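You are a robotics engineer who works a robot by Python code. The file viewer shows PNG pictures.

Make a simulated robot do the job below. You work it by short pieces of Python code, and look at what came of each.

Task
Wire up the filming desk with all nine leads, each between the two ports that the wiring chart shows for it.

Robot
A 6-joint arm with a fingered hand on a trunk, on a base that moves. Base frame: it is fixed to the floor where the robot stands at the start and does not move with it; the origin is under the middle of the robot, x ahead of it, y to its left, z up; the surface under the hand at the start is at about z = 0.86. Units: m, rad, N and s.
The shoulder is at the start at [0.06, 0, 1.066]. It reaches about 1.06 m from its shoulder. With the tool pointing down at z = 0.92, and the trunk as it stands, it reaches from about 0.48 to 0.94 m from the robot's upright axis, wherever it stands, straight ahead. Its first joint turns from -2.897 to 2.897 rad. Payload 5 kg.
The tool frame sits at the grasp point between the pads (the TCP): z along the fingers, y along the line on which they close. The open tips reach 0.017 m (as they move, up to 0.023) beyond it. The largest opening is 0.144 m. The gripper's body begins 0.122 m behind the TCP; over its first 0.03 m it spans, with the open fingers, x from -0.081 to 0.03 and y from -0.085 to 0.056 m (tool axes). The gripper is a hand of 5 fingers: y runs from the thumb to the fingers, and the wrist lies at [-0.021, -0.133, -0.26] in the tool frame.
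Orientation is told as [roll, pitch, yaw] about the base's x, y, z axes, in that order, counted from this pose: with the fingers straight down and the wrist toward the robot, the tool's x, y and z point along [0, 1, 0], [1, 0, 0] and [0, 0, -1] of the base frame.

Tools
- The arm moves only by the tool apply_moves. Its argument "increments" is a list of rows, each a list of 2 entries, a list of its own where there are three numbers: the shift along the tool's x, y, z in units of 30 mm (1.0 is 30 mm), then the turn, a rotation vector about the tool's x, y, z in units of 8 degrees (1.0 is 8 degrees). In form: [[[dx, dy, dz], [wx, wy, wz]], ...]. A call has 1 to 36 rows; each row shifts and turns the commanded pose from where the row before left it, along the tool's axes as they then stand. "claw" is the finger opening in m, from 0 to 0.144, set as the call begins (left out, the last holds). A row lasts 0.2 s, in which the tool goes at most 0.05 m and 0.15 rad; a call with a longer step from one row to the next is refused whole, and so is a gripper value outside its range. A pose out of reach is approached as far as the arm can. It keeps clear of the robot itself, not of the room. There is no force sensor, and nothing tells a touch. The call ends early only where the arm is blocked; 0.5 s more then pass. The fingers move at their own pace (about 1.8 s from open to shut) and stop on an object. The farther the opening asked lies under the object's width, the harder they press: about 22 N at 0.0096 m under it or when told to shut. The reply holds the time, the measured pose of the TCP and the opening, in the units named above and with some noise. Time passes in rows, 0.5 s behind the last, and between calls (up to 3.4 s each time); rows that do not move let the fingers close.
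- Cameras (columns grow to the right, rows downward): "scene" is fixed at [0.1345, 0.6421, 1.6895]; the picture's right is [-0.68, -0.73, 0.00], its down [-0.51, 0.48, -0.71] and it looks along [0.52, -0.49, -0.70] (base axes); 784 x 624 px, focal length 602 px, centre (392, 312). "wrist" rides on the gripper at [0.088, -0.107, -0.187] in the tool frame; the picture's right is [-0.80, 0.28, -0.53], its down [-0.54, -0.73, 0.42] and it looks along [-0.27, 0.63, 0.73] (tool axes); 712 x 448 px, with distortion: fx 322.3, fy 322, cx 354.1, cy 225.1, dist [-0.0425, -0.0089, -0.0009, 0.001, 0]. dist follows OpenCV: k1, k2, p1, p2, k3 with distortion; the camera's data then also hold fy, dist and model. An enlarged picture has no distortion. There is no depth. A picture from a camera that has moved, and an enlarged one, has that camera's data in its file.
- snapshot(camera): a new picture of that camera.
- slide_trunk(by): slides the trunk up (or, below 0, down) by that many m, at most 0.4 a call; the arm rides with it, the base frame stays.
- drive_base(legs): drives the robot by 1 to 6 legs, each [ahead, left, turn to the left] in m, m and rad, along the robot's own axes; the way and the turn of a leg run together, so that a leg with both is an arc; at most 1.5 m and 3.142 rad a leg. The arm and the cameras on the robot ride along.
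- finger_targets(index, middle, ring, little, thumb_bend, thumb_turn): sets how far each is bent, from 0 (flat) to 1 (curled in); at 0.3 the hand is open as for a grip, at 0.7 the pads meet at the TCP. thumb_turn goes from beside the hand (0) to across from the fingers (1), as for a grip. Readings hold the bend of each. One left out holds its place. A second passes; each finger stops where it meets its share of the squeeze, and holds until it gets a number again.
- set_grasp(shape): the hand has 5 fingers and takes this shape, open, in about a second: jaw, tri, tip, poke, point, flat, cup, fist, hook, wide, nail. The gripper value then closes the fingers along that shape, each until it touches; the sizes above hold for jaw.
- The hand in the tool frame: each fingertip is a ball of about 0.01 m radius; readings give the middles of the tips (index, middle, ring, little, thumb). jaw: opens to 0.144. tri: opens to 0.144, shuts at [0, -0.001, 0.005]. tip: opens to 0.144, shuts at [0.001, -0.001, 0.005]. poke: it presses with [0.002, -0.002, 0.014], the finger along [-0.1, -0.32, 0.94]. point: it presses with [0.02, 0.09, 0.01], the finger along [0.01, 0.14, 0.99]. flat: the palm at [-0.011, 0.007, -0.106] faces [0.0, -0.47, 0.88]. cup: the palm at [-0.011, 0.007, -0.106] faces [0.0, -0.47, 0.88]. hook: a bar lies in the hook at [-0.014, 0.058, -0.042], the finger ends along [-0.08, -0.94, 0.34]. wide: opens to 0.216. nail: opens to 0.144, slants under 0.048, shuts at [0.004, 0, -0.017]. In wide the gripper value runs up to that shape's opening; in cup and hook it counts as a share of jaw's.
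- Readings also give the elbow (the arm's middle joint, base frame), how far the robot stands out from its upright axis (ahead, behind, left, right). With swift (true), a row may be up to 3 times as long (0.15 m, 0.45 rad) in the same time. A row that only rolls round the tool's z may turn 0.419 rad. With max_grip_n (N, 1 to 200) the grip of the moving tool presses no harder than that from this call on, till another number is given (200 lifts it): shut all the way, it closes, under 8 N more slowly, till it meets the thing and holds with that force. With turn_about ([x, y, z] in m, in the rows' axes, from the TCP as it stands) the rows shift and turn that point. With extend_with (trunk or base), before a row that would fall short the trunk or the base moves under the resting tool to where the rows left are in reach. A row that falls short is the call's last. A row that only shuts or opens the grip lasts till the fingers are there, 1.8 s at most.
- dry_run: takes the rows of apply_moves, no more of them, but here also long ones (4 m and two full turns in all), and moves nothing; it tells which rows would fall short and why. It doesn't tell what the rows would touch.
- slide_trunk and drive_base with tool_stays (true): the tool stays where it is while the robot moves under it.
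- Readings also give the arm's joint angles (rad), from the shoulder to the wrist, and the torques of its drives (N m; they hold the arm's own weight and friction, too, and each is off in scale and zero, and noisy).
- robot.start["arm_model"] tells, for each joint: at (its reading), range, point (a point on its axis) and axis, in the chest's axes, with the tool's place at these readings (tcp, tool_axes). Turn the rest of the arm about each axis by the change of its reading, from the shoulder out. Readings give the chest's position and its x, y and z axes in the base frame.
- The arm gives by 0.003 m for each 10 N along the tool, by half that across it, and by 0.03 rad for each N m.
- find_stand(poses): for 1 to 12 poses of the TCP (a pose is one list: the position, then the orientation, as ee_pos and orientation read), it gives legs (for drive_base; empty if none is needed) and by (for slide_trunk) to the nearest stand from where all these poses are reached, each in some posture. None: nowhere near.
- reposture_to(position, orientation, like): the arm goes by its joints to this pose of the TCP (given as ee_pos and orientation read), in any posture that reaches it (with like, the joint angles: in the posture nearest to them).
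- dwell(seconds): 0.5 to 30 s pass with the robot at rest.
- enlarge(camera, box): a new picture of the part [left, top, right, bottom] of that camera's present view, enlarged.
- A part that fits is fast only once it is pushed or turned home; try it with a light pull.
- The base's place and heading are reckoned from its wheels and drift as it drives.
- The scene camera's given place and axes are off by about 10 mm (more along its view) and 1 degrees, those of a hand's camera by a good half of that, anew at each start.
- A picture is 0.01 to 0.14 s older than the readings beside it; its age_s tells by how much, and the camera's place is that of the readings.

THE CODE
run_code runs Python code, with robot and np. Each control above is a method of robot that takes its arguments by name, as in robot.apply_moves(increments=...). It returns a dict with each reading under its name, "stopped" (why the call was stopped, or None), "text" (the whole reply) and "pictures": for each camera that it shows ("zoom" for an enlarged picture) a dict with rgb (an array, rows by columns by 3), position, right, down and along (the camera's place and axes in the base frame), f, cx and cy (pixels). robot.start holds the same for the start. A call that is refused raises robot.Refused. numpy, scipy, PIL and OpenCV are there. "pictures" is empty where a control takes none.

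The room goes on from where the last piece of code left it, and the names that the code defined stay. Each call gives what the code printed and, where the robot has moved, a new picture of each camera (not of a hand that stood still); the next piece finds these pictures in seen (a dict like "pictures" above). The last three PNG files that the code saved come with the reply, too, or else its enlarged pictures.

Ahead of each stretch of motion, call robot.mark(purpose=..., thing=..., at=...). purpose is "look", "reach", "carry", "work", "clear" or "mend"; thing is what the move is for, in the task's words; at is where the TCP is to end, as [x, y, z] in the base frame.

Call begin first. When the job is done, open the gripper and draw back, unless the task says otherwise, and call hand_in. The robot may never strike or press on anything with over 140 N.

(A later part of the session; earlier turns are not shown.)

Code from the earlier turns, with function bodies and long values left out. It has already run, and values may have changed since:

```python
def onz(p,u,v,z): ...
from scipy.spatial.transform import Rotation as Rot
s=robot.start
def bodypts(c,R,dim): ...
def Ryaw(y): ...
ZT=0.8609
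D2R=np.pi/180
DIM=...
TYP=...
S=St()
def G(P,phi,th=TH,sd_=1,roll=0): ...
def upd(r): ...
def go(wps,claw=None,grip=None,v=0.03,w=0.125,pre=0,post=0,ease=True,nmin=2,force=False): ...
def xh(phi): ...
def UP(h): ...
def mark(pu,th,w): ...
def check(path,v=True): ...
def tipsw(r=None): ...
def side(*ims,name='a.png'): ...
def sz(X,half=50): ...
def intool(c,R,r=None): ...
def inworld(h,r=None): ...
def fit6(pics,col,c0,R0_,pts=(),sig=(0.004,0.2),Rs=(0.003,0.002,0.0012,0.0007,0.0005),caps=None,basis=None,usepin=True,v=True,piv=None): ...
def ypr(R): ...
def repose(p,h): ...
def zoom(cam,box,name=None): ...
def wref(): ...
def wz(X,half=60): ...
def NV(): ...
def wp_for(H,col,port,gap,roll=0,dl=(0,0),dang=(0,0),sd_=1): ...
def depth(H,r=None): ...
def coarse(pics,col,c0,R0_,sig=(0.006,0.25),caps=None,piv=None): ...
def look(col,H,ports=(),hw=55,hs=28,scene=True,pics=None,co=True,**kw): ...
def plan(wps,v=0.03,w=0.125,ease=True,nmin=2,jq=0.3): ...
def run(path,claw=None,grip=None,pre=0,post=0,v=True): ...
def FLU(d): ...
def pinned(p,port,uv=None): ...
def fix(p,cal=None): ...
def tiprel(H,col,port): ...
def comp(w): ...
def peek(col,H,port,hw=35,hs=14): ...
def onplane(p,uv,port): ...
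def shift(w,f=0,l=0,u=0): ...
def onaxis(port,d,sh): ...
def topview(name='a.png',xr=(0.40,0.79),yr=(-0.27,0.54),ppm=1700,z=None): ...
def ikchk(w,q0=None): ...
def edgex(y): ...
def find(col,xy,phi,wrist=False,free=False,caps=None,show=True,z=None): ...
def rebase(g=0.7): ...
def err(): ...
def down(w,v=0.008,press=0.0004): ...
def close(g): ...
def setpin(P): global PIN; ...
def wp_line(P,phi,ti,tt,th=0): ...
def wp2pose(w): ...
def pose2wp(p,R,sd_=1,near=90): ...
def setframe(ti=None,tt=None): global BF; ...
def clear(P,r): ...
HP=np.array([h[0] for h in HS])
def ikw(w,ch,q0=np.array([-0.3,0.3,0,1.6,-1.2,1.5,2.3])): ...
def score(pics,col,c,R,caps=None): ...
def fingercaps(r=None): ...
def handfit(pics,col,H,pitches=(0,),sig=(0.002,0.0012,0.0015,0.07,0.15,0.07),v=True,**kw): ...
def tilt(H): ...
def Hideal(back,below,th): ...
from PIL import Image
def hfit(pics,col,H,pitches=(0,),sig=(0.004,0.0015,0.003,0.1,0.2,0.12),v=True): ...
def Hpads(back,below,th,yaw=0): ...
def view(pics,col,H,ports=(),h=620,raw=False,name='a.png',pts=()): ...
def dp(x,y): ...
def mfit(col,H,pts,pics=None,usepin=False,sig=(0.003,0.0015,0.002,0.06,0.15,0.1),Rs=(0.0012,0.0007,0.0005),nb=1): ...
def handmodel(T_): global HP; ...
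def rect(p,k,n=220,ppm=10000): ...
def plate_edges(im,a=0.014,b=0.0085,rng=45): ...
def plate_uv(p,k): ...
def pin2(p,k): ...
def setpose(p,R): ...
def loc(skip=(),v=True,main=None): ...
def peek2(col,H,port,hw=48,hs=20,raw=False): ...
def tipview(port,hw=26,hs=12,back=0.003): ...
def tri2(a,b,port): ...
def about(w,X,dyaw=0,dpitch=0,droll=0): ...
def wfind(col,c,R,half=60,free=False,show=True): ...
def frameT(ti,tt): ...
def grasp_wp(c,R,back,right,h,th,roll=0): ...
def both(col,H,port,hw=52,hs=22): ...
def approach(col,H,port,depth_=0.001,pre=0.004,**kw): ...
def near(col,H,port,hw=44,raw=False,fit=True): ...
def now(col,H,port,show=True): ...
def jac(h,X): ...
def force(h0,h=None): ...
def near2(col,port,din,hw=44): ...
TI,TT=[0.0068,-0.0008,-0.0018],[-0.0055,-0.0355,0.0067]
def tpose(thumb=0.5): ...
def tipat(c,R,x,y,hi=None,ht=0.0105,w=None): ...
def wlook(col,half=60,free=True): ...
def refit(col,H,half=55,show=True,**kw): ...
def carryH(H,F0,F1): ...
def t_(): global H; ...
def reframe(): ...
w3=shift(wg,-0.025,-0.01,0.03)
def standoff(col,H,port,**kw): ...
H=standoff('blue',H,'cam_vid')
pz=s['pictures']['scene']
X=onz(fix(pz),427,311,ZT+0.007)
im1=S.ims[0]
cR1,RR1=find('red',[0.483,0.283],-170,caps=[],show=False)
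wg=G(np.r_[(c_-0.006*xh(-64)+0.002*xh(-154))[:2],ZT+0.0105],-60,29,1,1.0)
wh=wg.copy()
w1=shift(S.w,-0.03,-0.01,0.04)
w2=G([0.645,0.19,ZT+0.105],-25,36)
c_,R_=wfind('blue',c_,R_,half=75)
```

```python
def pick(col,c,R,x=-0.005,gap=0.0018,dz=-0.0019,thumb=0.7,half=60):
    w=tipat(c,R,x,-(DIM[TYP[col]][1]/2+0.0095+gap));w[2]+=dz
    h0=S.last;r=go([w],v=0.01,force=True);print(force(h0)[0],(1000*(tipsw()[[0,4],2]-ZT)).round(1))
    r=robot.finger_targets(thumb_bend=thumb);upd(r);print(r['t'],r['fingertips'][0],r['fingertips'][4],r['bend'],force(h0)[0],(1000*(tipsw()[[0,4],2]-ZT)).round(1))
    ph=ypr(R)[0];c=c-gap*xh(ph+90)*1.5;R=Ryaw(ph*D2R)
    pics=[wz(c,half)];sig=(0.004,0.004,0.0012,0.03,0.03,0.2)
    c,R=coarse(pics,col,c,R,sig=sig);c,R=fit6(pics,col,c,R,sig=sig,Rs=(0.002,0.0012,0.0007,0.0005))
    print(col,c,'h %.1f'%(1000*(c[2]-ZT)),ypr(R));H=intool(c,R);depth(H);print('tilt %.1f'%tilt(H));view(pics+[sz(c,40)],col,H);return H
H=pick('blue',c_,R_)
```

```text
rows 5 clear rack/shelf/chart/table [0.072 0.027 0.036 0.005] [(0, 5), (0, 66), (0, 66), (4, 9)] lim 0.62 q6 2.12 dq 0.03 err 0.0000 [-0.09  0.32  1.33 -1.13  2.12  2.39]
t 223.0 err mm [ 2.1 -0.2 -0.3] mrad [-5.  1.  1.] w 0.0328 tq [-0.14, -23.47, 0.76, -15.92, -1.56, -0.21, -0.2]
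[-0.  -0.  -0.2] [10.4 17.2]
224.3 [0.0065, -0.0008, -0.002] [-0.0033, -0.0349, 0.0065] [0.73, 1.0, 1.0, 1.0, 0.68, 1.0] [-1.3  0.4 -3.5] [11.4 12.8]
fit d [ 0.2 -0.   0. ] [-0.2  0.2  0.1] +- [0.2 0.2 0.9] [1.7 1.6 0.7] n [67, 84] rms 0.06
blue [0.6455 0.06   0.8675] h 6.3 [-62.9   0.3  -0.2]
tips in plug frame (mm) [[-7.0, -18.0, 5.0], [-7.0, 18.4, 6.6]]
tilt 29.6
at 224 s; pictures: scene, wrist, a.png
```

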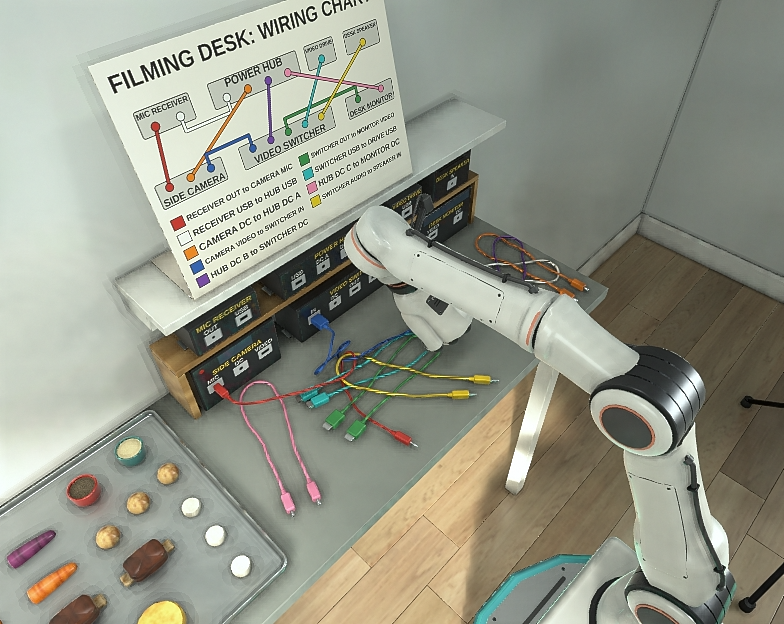

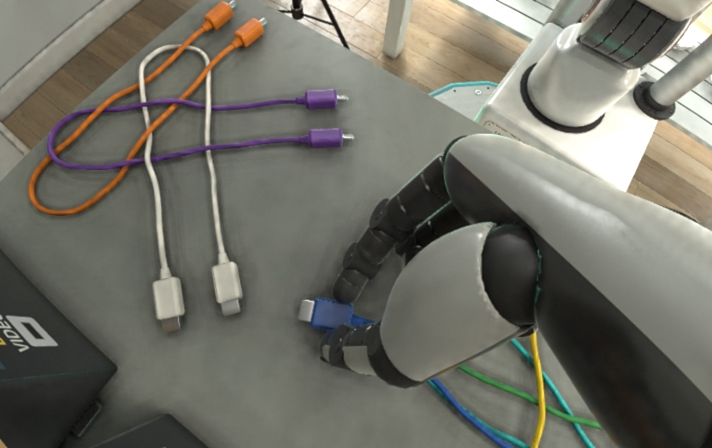

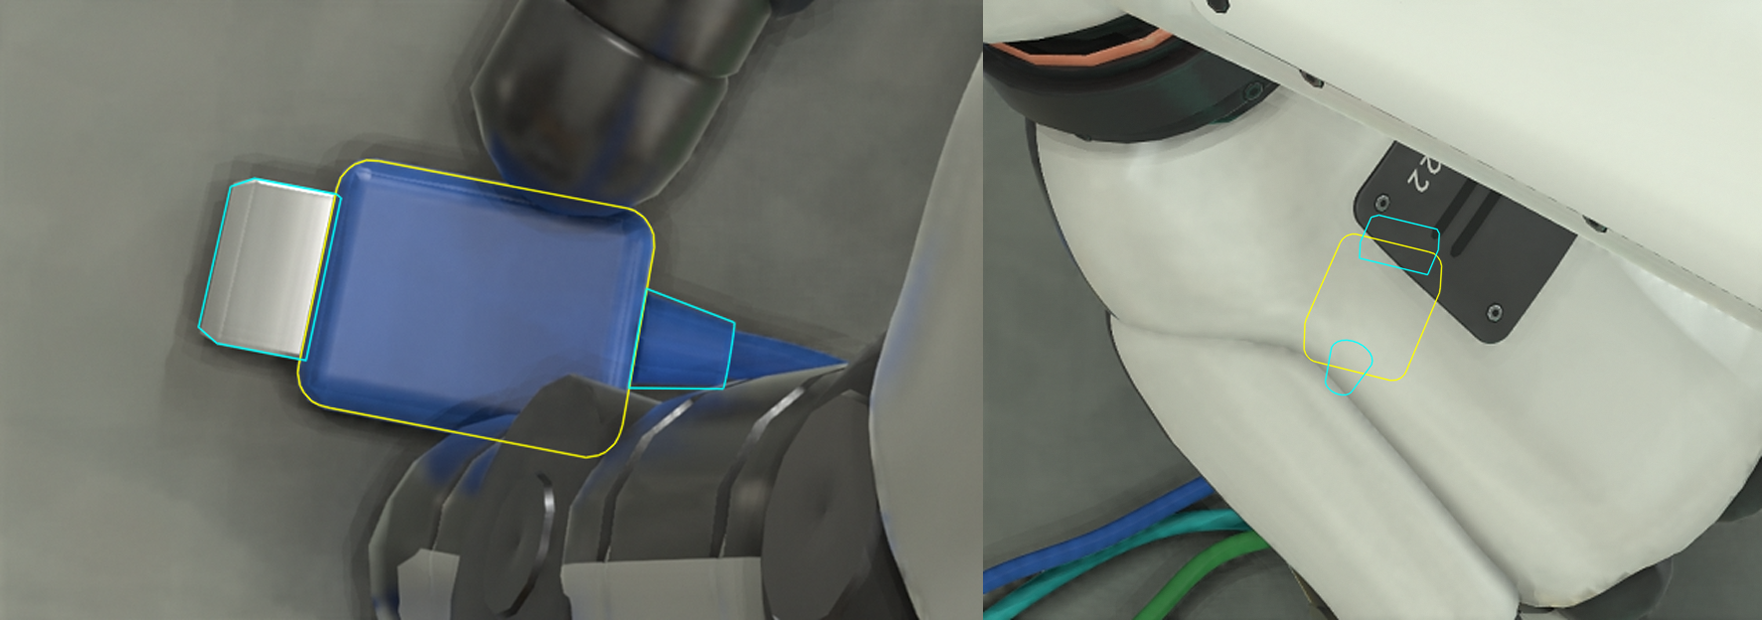

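```python
def dist():
    F=np.array(S.last['fingertips']);return round(1000*float(np.linalg.norm(F[0]-F[4])),1)
h0=S.hist[-2];print(dist())
wa=S.w.copy();wa[2]-=0.0045
r=run([wa]);print(force(h0),(1000*(tipsw()[[0,4],2]-ZT)).round(1),dist(),r['fingertips'][0],r['fingertips'][4])
def flatfit(col,H,z=None,half=60,show=True):
    c,R=inworld(H);c[2]=ZT+(DIM[TYP[col]][2]/2 if z is None else z);R=Ryaw(ypr(R)[0]*D2R)
    pics=[wz(c,half)];sig=(0.004,0.004,0.0012,0.03,0.03,0.2)
    c,R=coarse(pics,col,c,R,sig=sig);c,R=fit6(pics,col,c,R,sig=sig,Rs=(0.002,0.0012,0.0007,0.0005))
    print(col,c,'h %.1f'%(1000*(c[2]-ZT)),ypr(R));H=intool(c,R);depth(H);print('tilt %.1f'%tilt(H))
    if show: view(pics+[sz(c,40)],col,H)
    return H
H=flatfit('blue',H)
```

```text
36.5
t 225.0 err mm [ 1.8 -0.8  4.4] mrad [-5. -7. -3.] w 0.0222 tq [0.31, -18.95, 0.6, -13.27, -0.68, 0.21, -0.53]
(array([ 0.2, -0.2, -7.4]), array([ 0.3,  0.3, -0.2, -0.4, -0. ,  0. , -0.1])) [ 9.1 10.3] 38.6 [0.0065, -0.0008, -0.002] [-0.0038, -0.0368, 0.0075]
fit d [ 0.1  0.1 -0.1] [-0.1  0.3 -0.9] +- [0.2 0.2 0.9] [1.7 1.6 0.7] n [68, 84] rms 0.06
blue [0.6435 0.06   0.8671] h 5.9 [-62.9   0.4  -0.1]
tips in plug frame (mm) [[-6.2, -18.1, 3.1], [-5.6, 20.5, 4.4]]
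tilt 29.8
at 225 s; pictures: scene, wrist, a.png
```

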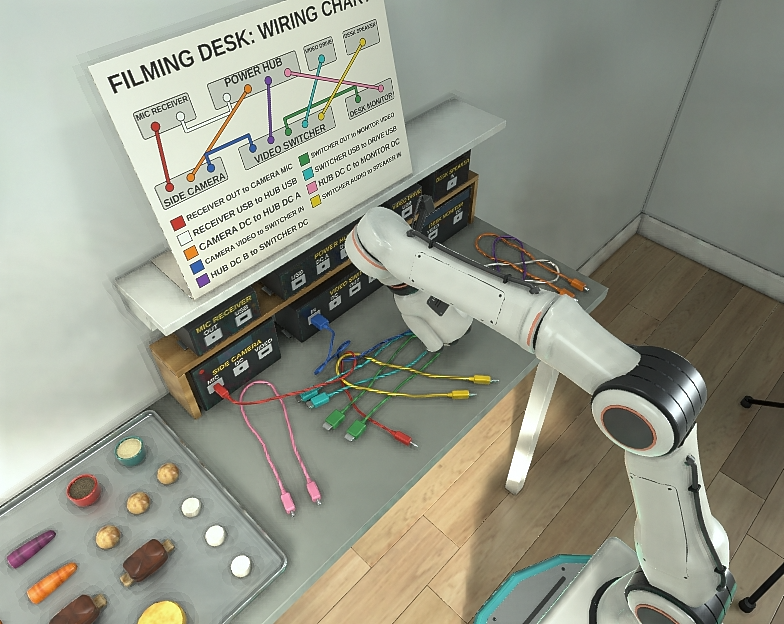

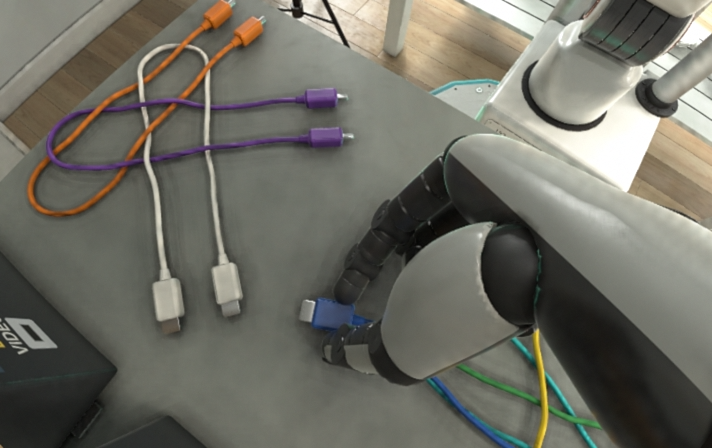

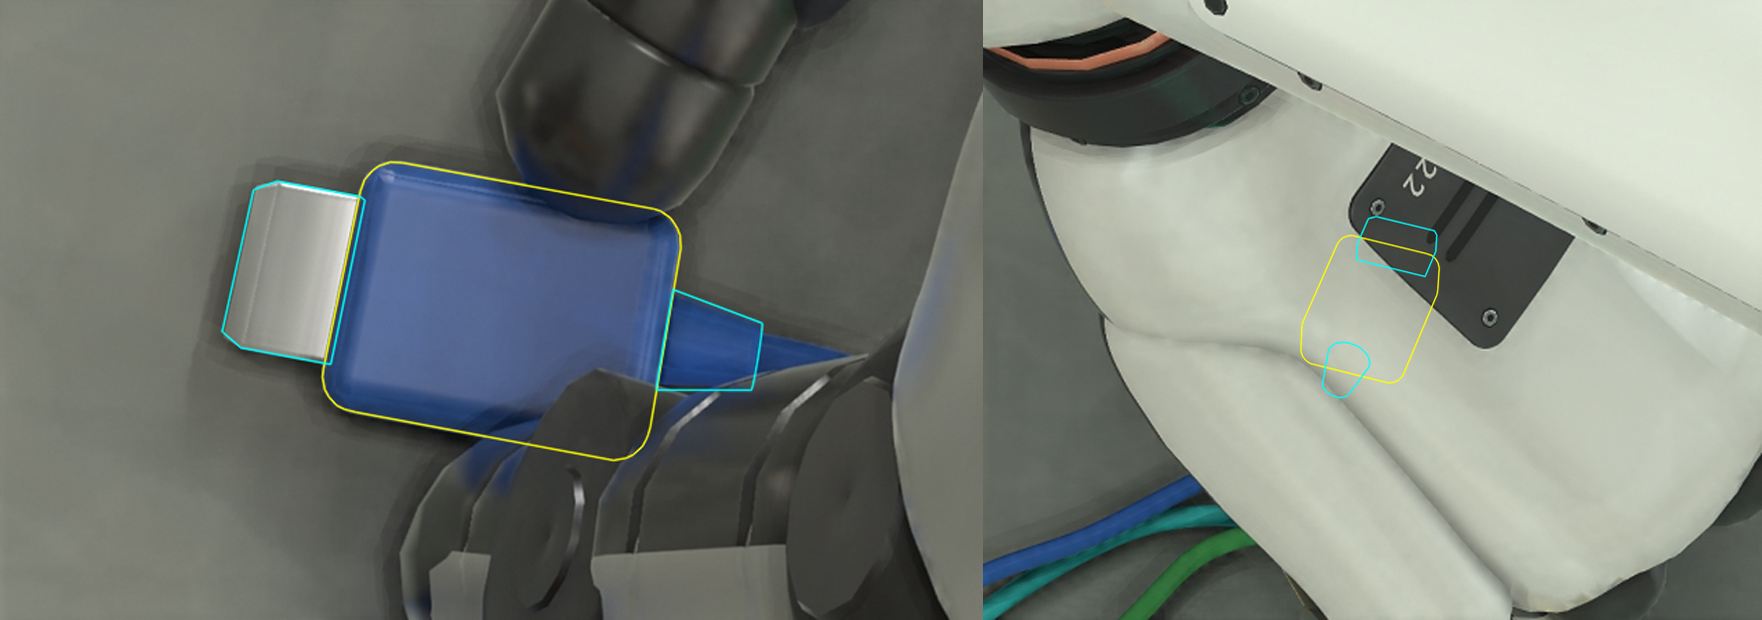

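```python
Xp=np.r_[cR1[:2]+[-0.002,0],0]
w1=S.w.copy();w1[:3]+=[-0.004,0.008,0.03]
w2=G([0.56,0.20,ZT+0.065],-32,40);w3=G(Xp+UP(ZT+0.034),-14,48);w4=G(Xp+UP(ZT+0.0155),-14,48)
mark('carry','blue lead',w4)
path=plan([w1,w2,w3],v=0.04);check(path);path+=[(w3+w4)/2,w4]
r=run(path);print((1000*(tipsw()[[0,4],2]-ZT)).round(1),dist(),r['fingertips'][0],r['fingertips'][4])
H=flatfit('blue',carryH(H,S.hist[-2]['fingertips'],r['fingertips']),z=0.0185)
```

```text
rows 10 clear rack/shelf/chart/table [0.077 0.033 0.043 0.016] [(0, 5), (0, 66), (0, 66), (9, 9)] lim 0.33 q6 1.75 dq 0.12 err 0.0000 [-0.79 -0.31  2.1  -1.26  1.75  2.67]
t 227.9 err mm [0.7 0.2 2.2] mrad [-1. -4. -1.] w 0.0203 tq [0.52, -7.25, 1.12, -14.16, -1.38, 0.07, -0.54]
[17.5 15.7] 34.8 [0.008, 0.0001, -0.0009] [-0.0062, -0.0309, 0.0063]
fit d [-1.4 -0.1 -0.5] [-0.2  0.5 -0.7] +- [0.6 0.2 1.2] [1.6 1.6 0.8] n [49, 70] rms 0.16
blue [0.4801 0.2836 0.8784] h 17.2 [-14.2   0.4  -0.6]
tips in plug frame (mm) [[0.5, -17.5, 0.2], [-2.1, 17.2, -1.3]]
tilt 48.6
at 228 s; pictures: scene, wrist, a.png
```

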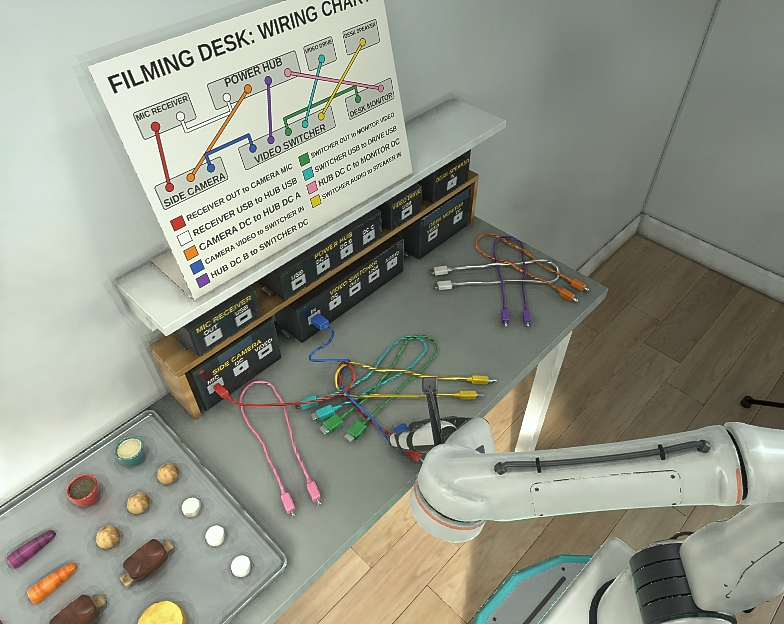

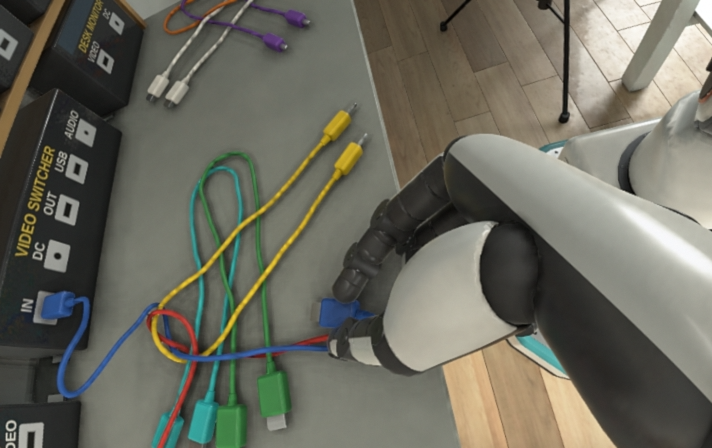

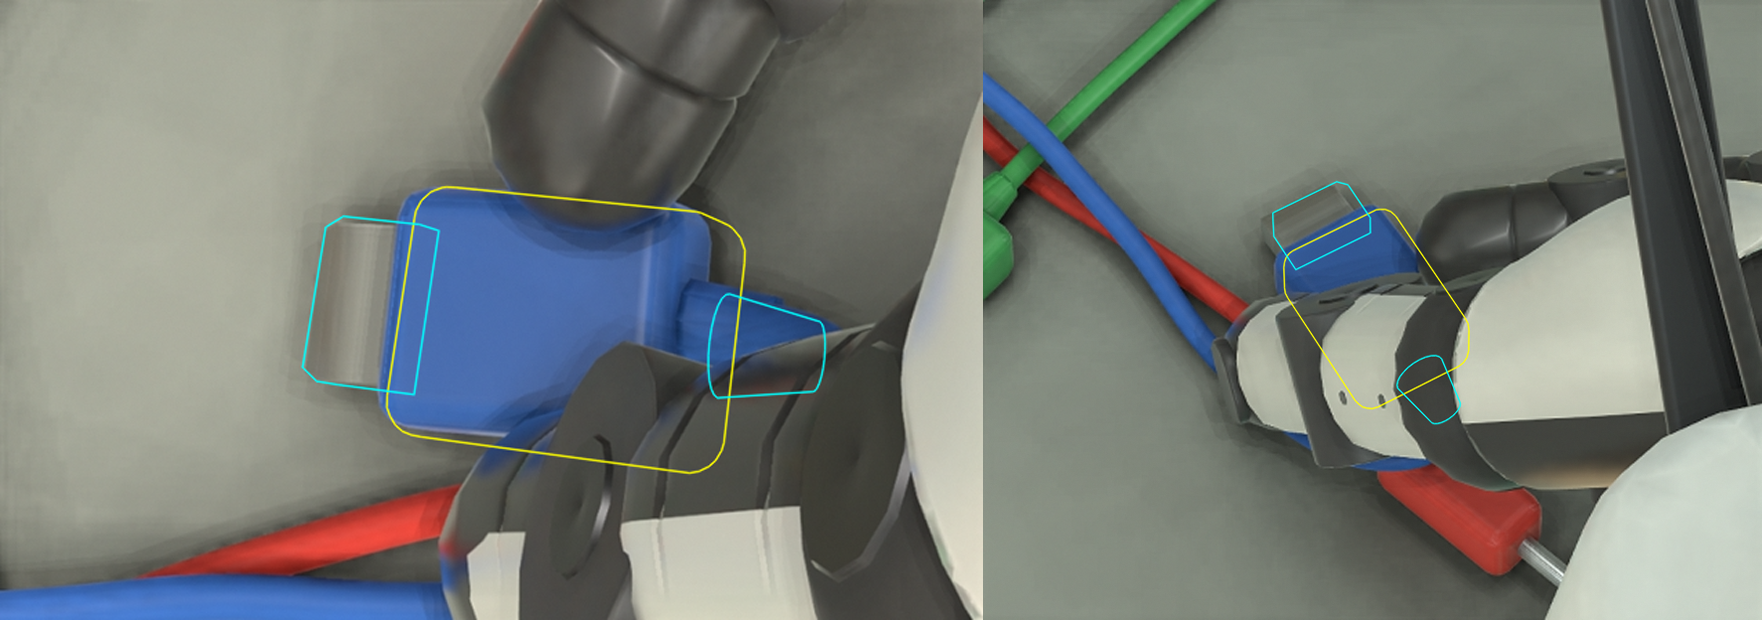

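```python
c_,R_=inworld(H);Hs=intool(c_+0.004*xh(-14)-UP(0.005),R_@Rot.from_euler('y',10*D2R).as_matrix())
H=mfit('blue',Hs,[((-22,0,0),(778,328)),((23.3,6.2,1.25),(304,366)),((23.3,6.2,1.25),(1261,219))],sig=(0.004,0.003,0.004,0.1,0.15,0.1),Rs=(0.003,0.002,0.0012,0.0007,0.0005),usepin=True)
c_,R_=inworld(H);print(c_,c_[2]-ZT,(bodypts(c_,R_,DIM['hdmi'])[:,2].min()-ZT))
view(S.pics,'blue',H);Image.open('a.png').save('c.png');topview('b.png')
```

```text
fit d [ 0.3 -1.3 -0.2] [-3.2 -4.5  2. ] +- [0.3 0.1 0.6] [1.9 0.8 0.3] n [53, 65, 29, 60] rms 0.23
ypr [-12.2   5.9  -3.5] tilt 54.2 res px [[-0.1, 0.3], [-3.4, 0.9], [1.4, 1.9]]
tips in plug frame (mm) [[-4.8, -16.4, 4.2], [-6.0, 18.5, 4.3]]
[0.4838 0.2813 0.8731] 0.01190840144878813 0.004397872107947176
at 228 s; pictures: a.png, c.png, b.png
```

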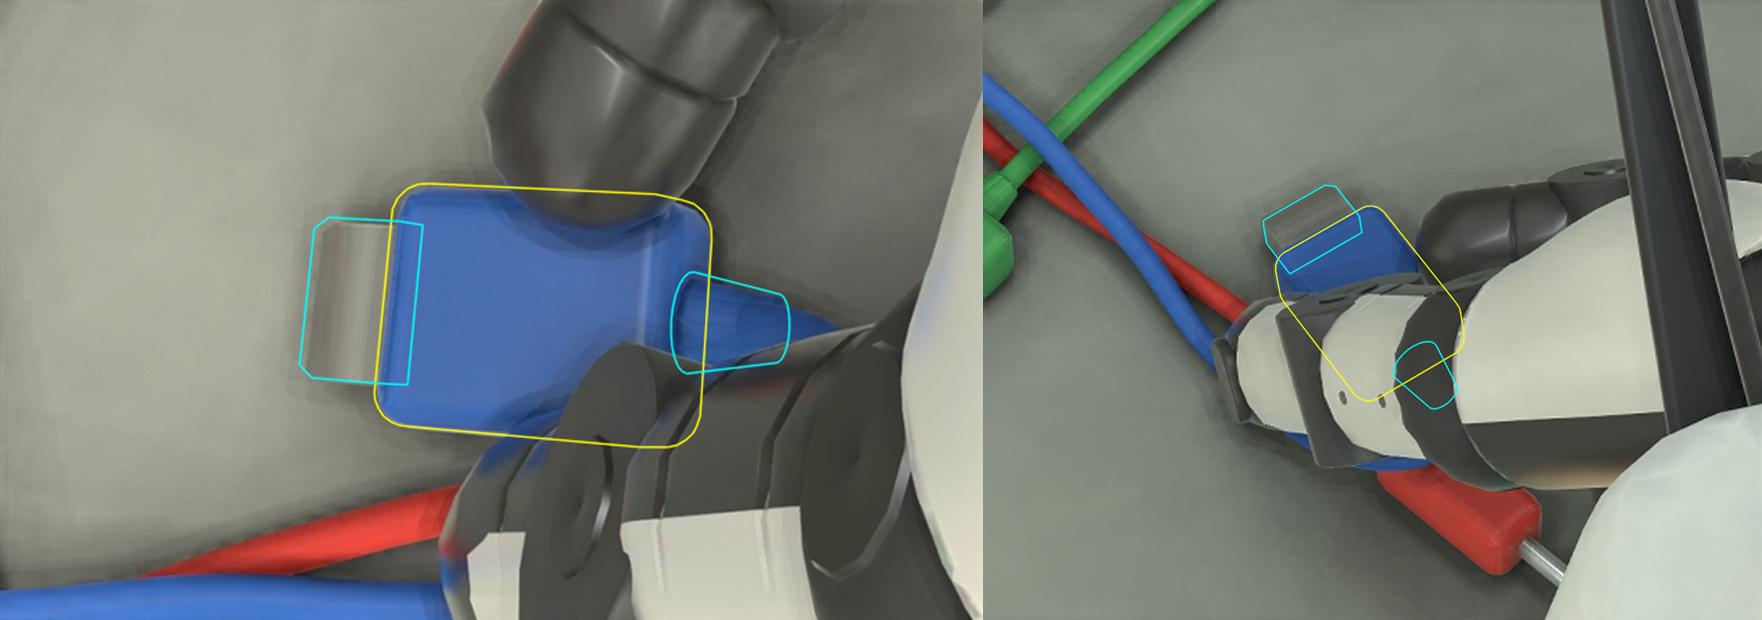

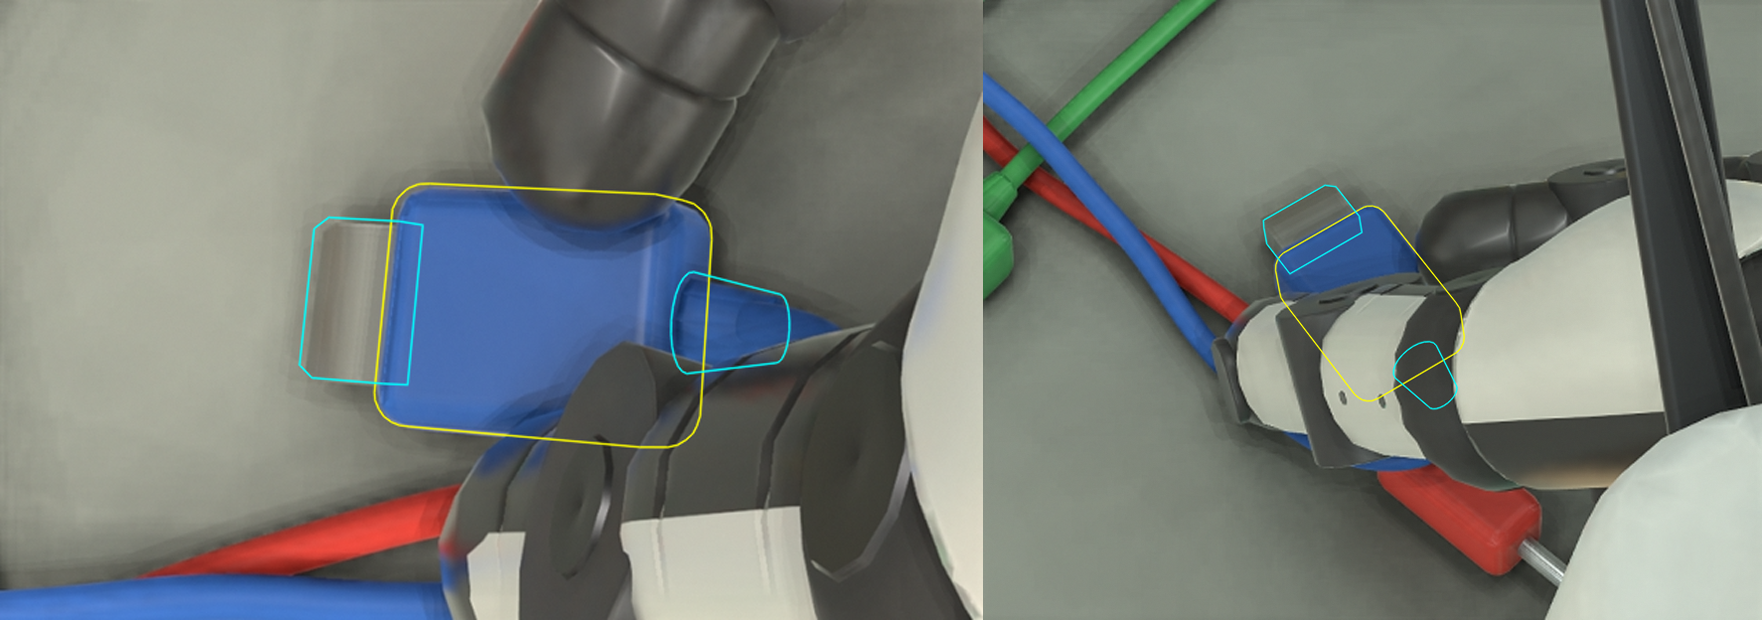

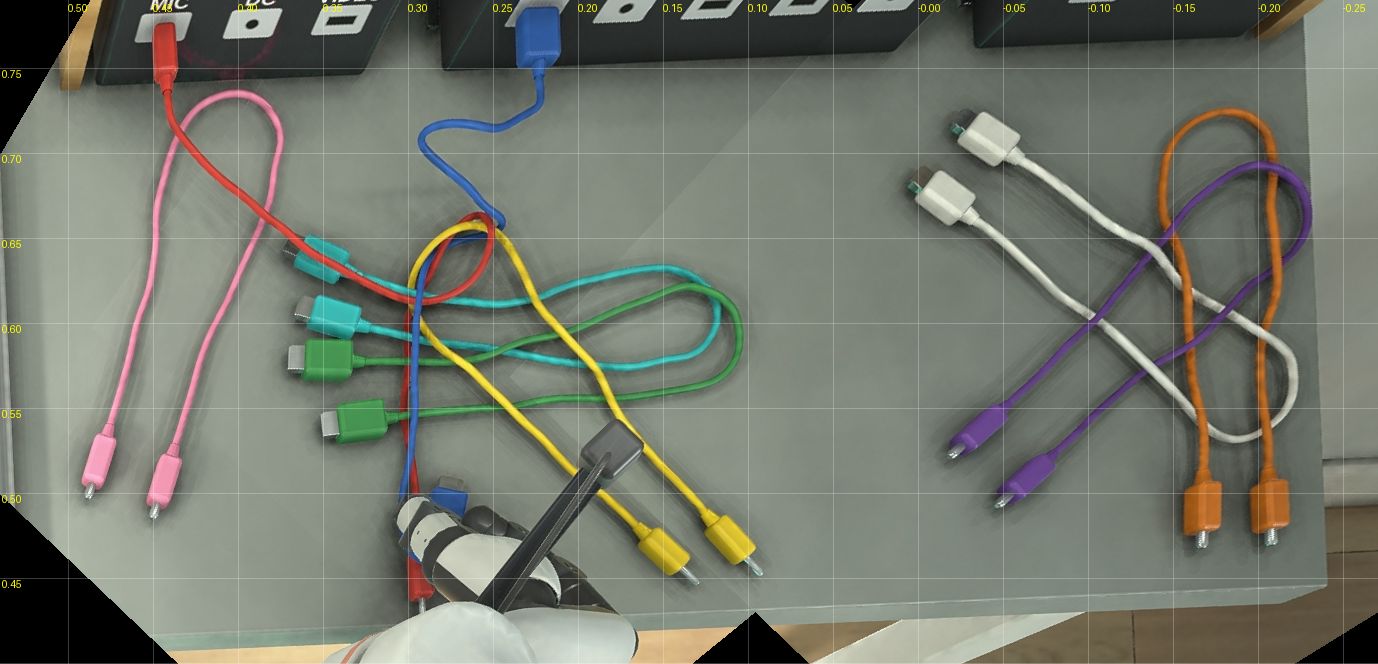

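```python
w1=S.w.copy();w1[:3]+=[0.001,-0.008,0.003];w1[3]-=8;w1[4]=46
w2=G([0.482,0.258,ZT+0.015],-35,43,1,1);w3=G([0.482,0.257,ZT+0.0052],-36,42.5,1,1)
mark('mend','blue lead',w3)
path=plan([w1,w2],v=0.015,ease=False);check(path);path+=[(w2+w3)/2,w3]
r=run(path);print((1000*(tipsw()[[0,4],2]-ZT)).round(1),dist(),r['fingertips'][0],r['fingertips'][4])
H=flatfit('blue',H)
```

```text
rows 4 clear rack/shelf/chart/table [0.241 0.247 0.25  0.005] [(3, 5), (3, 18), (3, 18), (0, 9)] lim 0.23 q6 1.78 dq 0.08 err 0.0000 [-0.7  -0.14  1.95 -1.22  1.95  2.77]
t 229.7 err mm [-0.3  0.9  6.6] mrad [  1. -22.   7.] w 0.0204 tq [2.33, -5.21, 0.71, -7.9, 1.08, 0.95, -0.83]
[14.6 10.9] 35.1 [0.0093, -0.0028, -0.0029] [-0.0049, -0.0329, 0.0083]
fit d [-0.1 -0.1 -0.1] [-0.1  0.5  0.5] +- [0.4 0.2 1. ] [1.5 1.4 0.8] n [55, 71] rms 0.07
blue [0.4872 0.2523 0.8671] h 5.8 [-31.2   0.5  -0.1]
tips in plug frame (mm) [[-8.0, -16.3, 8.6], [-5.3, 18.5, 5.0]]
tilt 44.1
at 230 s; pictures: scene, wrist, a.png
```

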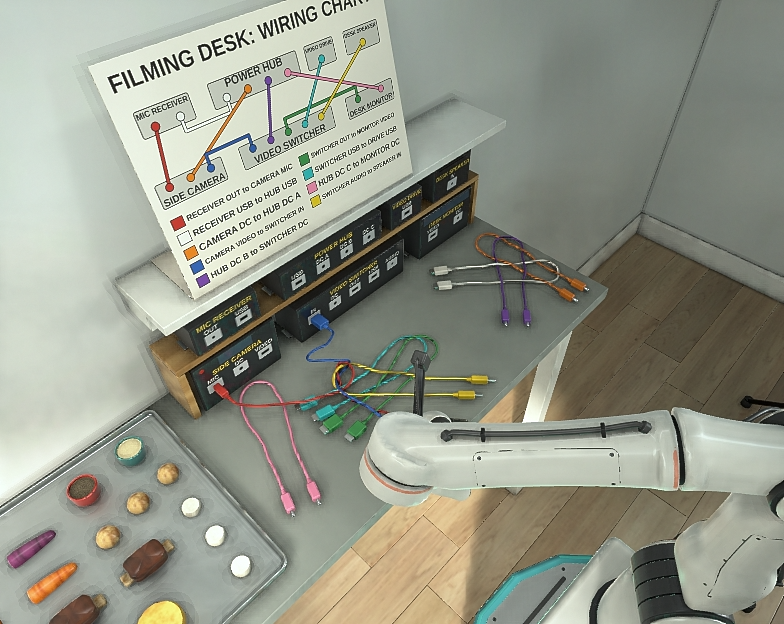

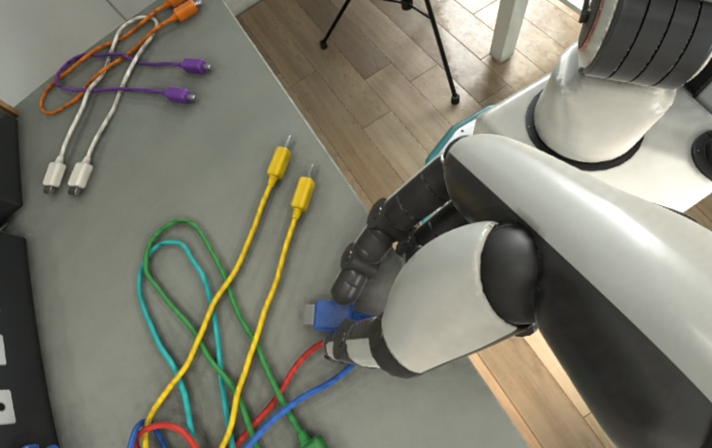

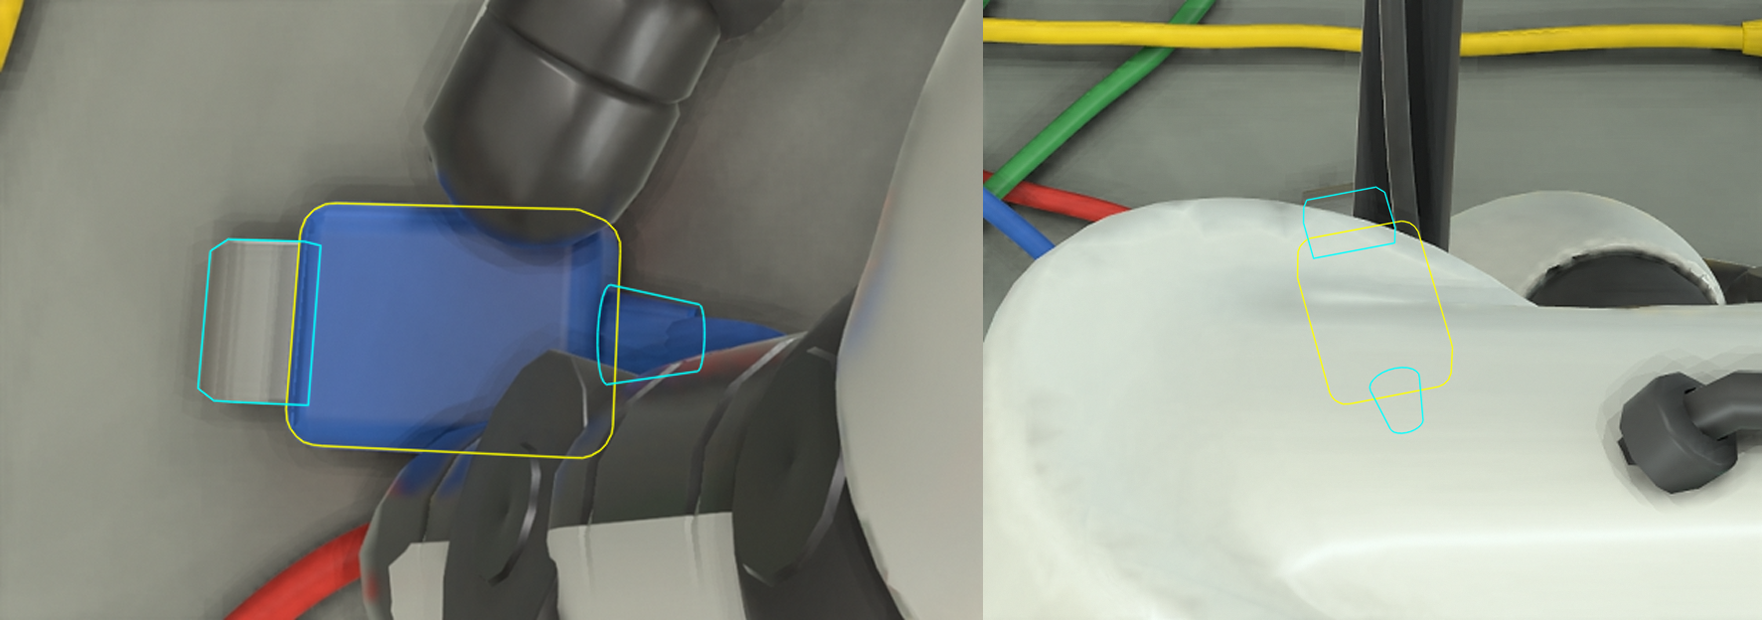

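```python
r=robot.finger_targets(thumb_bend=0.55);upd(r);print(r['t'],r['fingertips'][0],r['fingertips'][4],r['bend'],r['joint torques'],(1000*(tipsw()[[0,4],2]-ZT)).round(1),dist(),err()*1000)
H=flatfit('blue',H)
```

```text
231.0 [0.0093, -0.0047, -0.0041] [-0.007, -0.0602, 0.0039] [0.75, 1.0, 1.0, 1.0, 0.46, 1.0] [-0.02, -10.95, 1.02, -15.27, -1.83, -0.2, -0.41] [ 9.4 16.4] 58.4 [-1.151  -0.3531 -0.0905]
fit d [-0.4  0.1  0.6] [-1.3  0.4  0.1] +- [0.4 0.1 1. ] [1.4 1.6 0.6] n [108, 64] rms 0.14
blue [0.4882 0.2631 0.8687] h 7.4 [-51.    0.3  -1.4]
tips in plug frame (mm) [[5.3, -25.7, 1.4], [-11.0, 29.7, 9.6]]
tilt 42.9
at 231 s; pictures: scene, wrist, a.png
```

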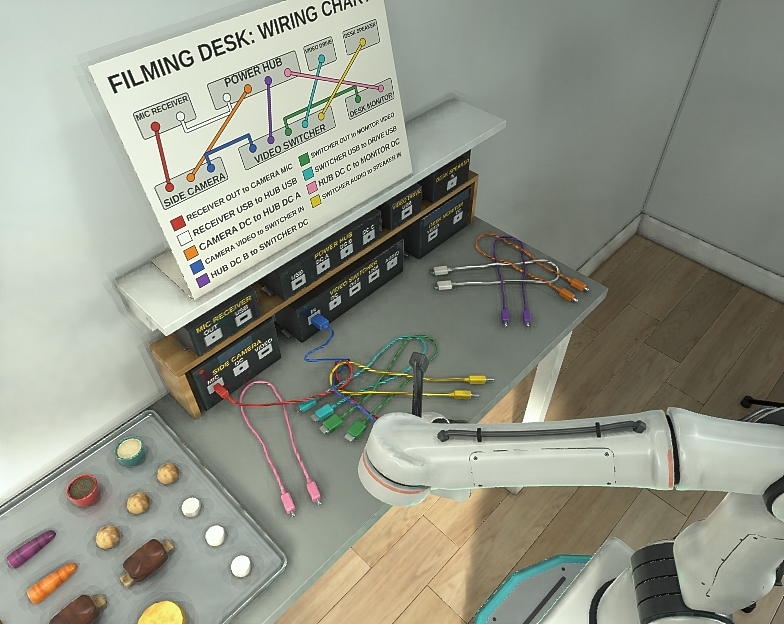

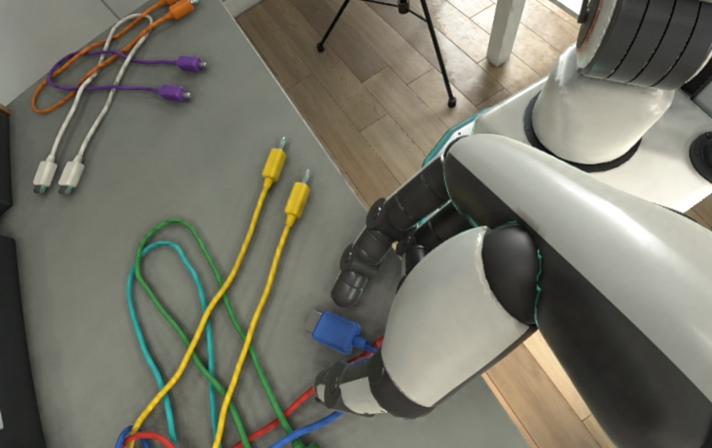

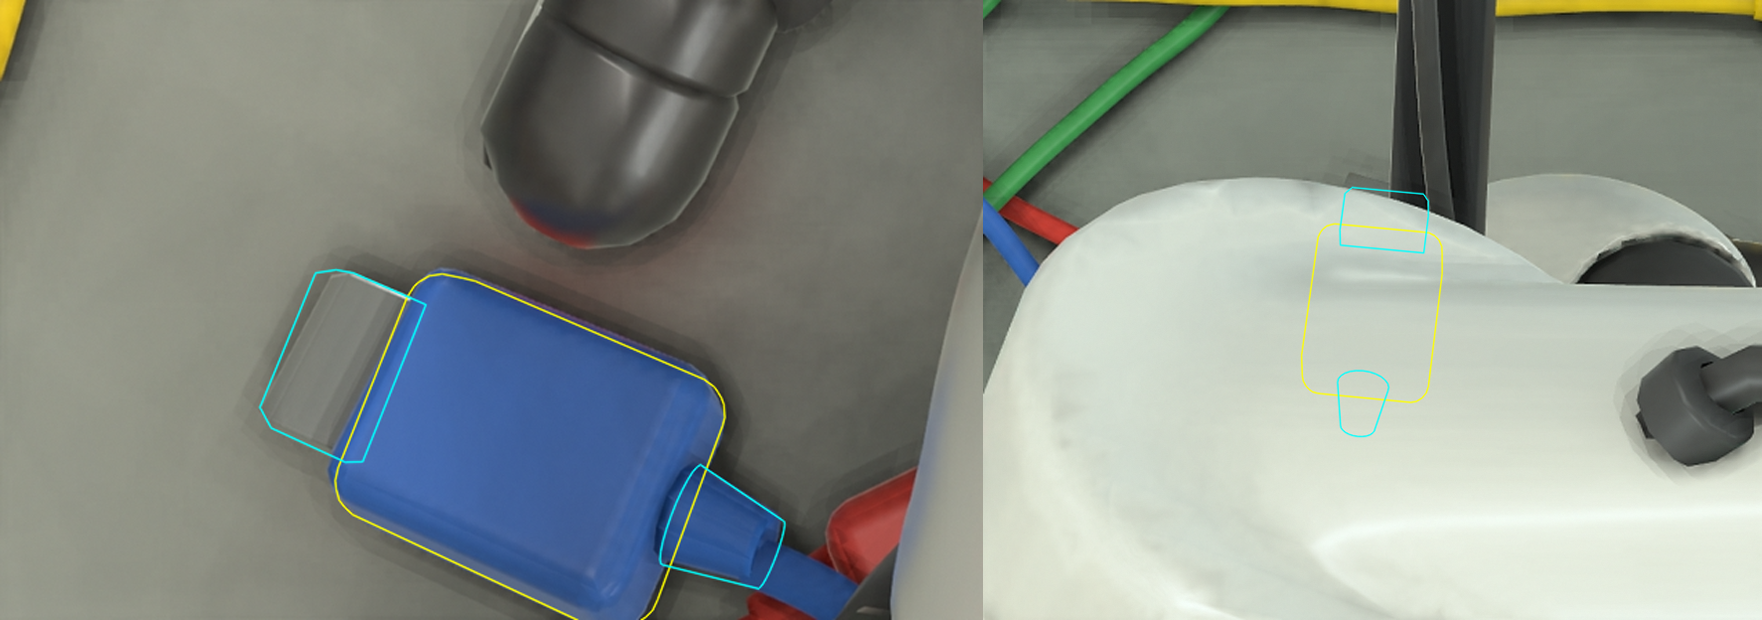

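```python
c_,R_=inworld(H);pics=[wz(c_-0.008*xh(-51),62)]
H=hfit(pics,'blue',H,pitches=(0,6,12),sig=(0.003,0.002,0.002,0.1,0.12,0.1))
view(pics,'blue',H);c_,R_=inworld(H);print(c_[2]-ZT,bodypts(c_,R_,DIM['hdmi'])[:,2].min()-ZT)
pw=fix(wref())
for uv in((370,350),(320,390),(280,417)): print(((onz(pw,*uv,ZT+0.003)-c_)@Ryaw(-51*D2R)*1000).round(0))
for uv in((335,417),(280,443)): print('blue',((onz(pw,*uv,ZT+0.003)-c_)@Ryaw(-51*D2R)*1000).round(0))
```

```text
starts [(0.78, [-50.5, 2.1, -2.6]), (0.78, [-50.3, 4.8, -2.2]), (0.79, [-50.2, 6.8, -1.5])]
plug [0.4879 0.2631 0.8706] [-50.2   6.8  -1.5] tilt in hand 49.7
tips in plug frame (mm) [[5.1, -25.6, 0.1], [-11.2, 30.1, 6.5]]
0.009315185814902316 0.0018955993020106643
[-24.   2.  -6.]
[-3. 39. -6.]
[16. 65. -6.]
blue [-18.  49.  -6.]
blue [ 9. 79. -6.]
at 231 s; pictures: a.png
```

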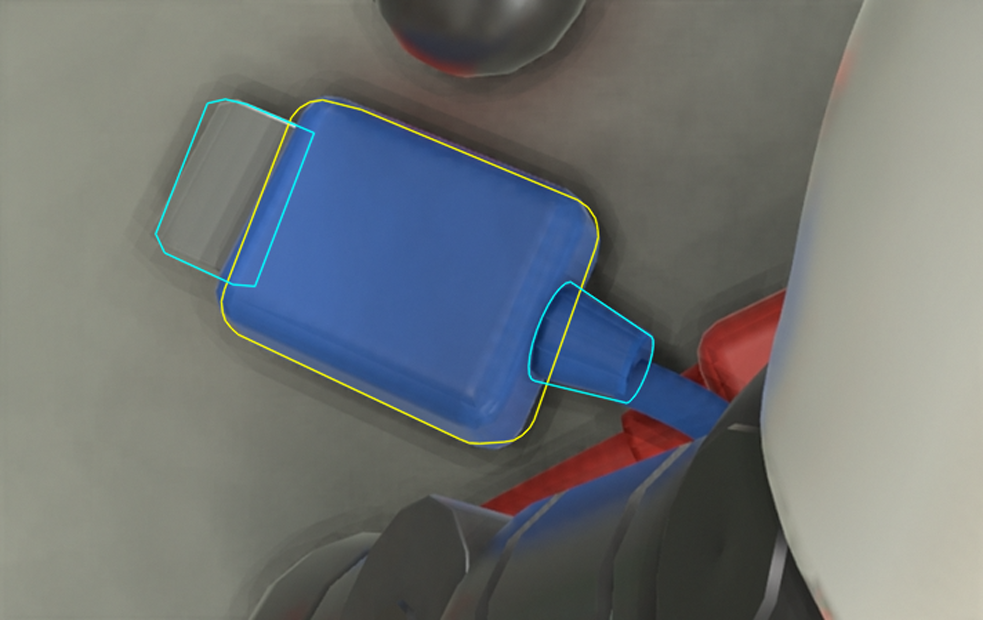

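```python
wq=S.w.copy();wq[3]=-55;wq[4]=39;wq[6]=0.5
Rf=Ryaw(-50.3*D2R)
wa=tipat(c_,Rf,-0.0045,-0.0205,w=wq);wa[2]-=0.0012;print(S.w,wa)
wm=(S.w+wa)/2;wm[2]=wa[2]+0.003
h0=S.last;r=go([wm,wa],v=0.008,force=True);print((1000*(tipsw()[[0,4],2]-ZT)).round(1),((tipsw()[[0,4]]-c_)@R_*1000).round(1))
h0=S.last
r=robot.finger_targets(thumb_bend=0.7);upd(r);print(r['t'],r['fingertips'][0],r['fingertips'][4],r['bend'],force(h0)[0],(1000*(tipsw()[[0,4],2]-ZT)).round(1),dist())
H=refit('blue',intool(c_-0.003*xh(40),R_),pitches=(-5,0,5),sig=(0.003,0.003,0.002,0.1,0.1,0.15))
```

```text
[  0.482    0.257    0.8664 -36.      42.5      1.       1.    ] [  0.4835   0.2641   0.8705 -55.      39.       1.       0.5   ]
rows 5 clear rack/shelf/chart/table [0.227 0.217 0.22  0.002] [(4, 5), (4, 51), (4, 18), (0, 2)] lim 0.15 q6 1.98 dq 0.09 err 0.0000 [-0.65  0.05  1.74 -1.2   2.21  2.85]
t 232.7 err mm [ 0.5 -0.   0.8] mrad [-9. -4. -1.] w 0.0252 tq [-1.24, -15.95, 1.04, -14.41, -1.29, 0.14, -0.32]
[12.6 14.1] [[ -4.3 -20.6   2.2]
 [ -1.1  18.7   5.1]]
233.9 [0.0096, -0.0014, -0.002] [-0.0035, -0.0371, 0.0067] [0.74, 1.0, 1.0, 1.0, 0.68, 1.0] [-0.2 -0.3 -0.2] [11.7 11.8] 39.0
starts [(0.67, [-60.6, 2.9, 0.2]), (0.68, [-60.8, 5.7, -1.0]), (0.67, [-61.0, 7.6, -1.5])]
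plug [0.4866 0.26   0.8711] [-60.8   5.7  -1. ] tilt in hand 45.2
tips in plug frame (mm) [[-1.0, -19.4, 1.4], [-5.4, 19.3, 1.8]]
at 236 s; pictures: scene, wrist, a.png
```

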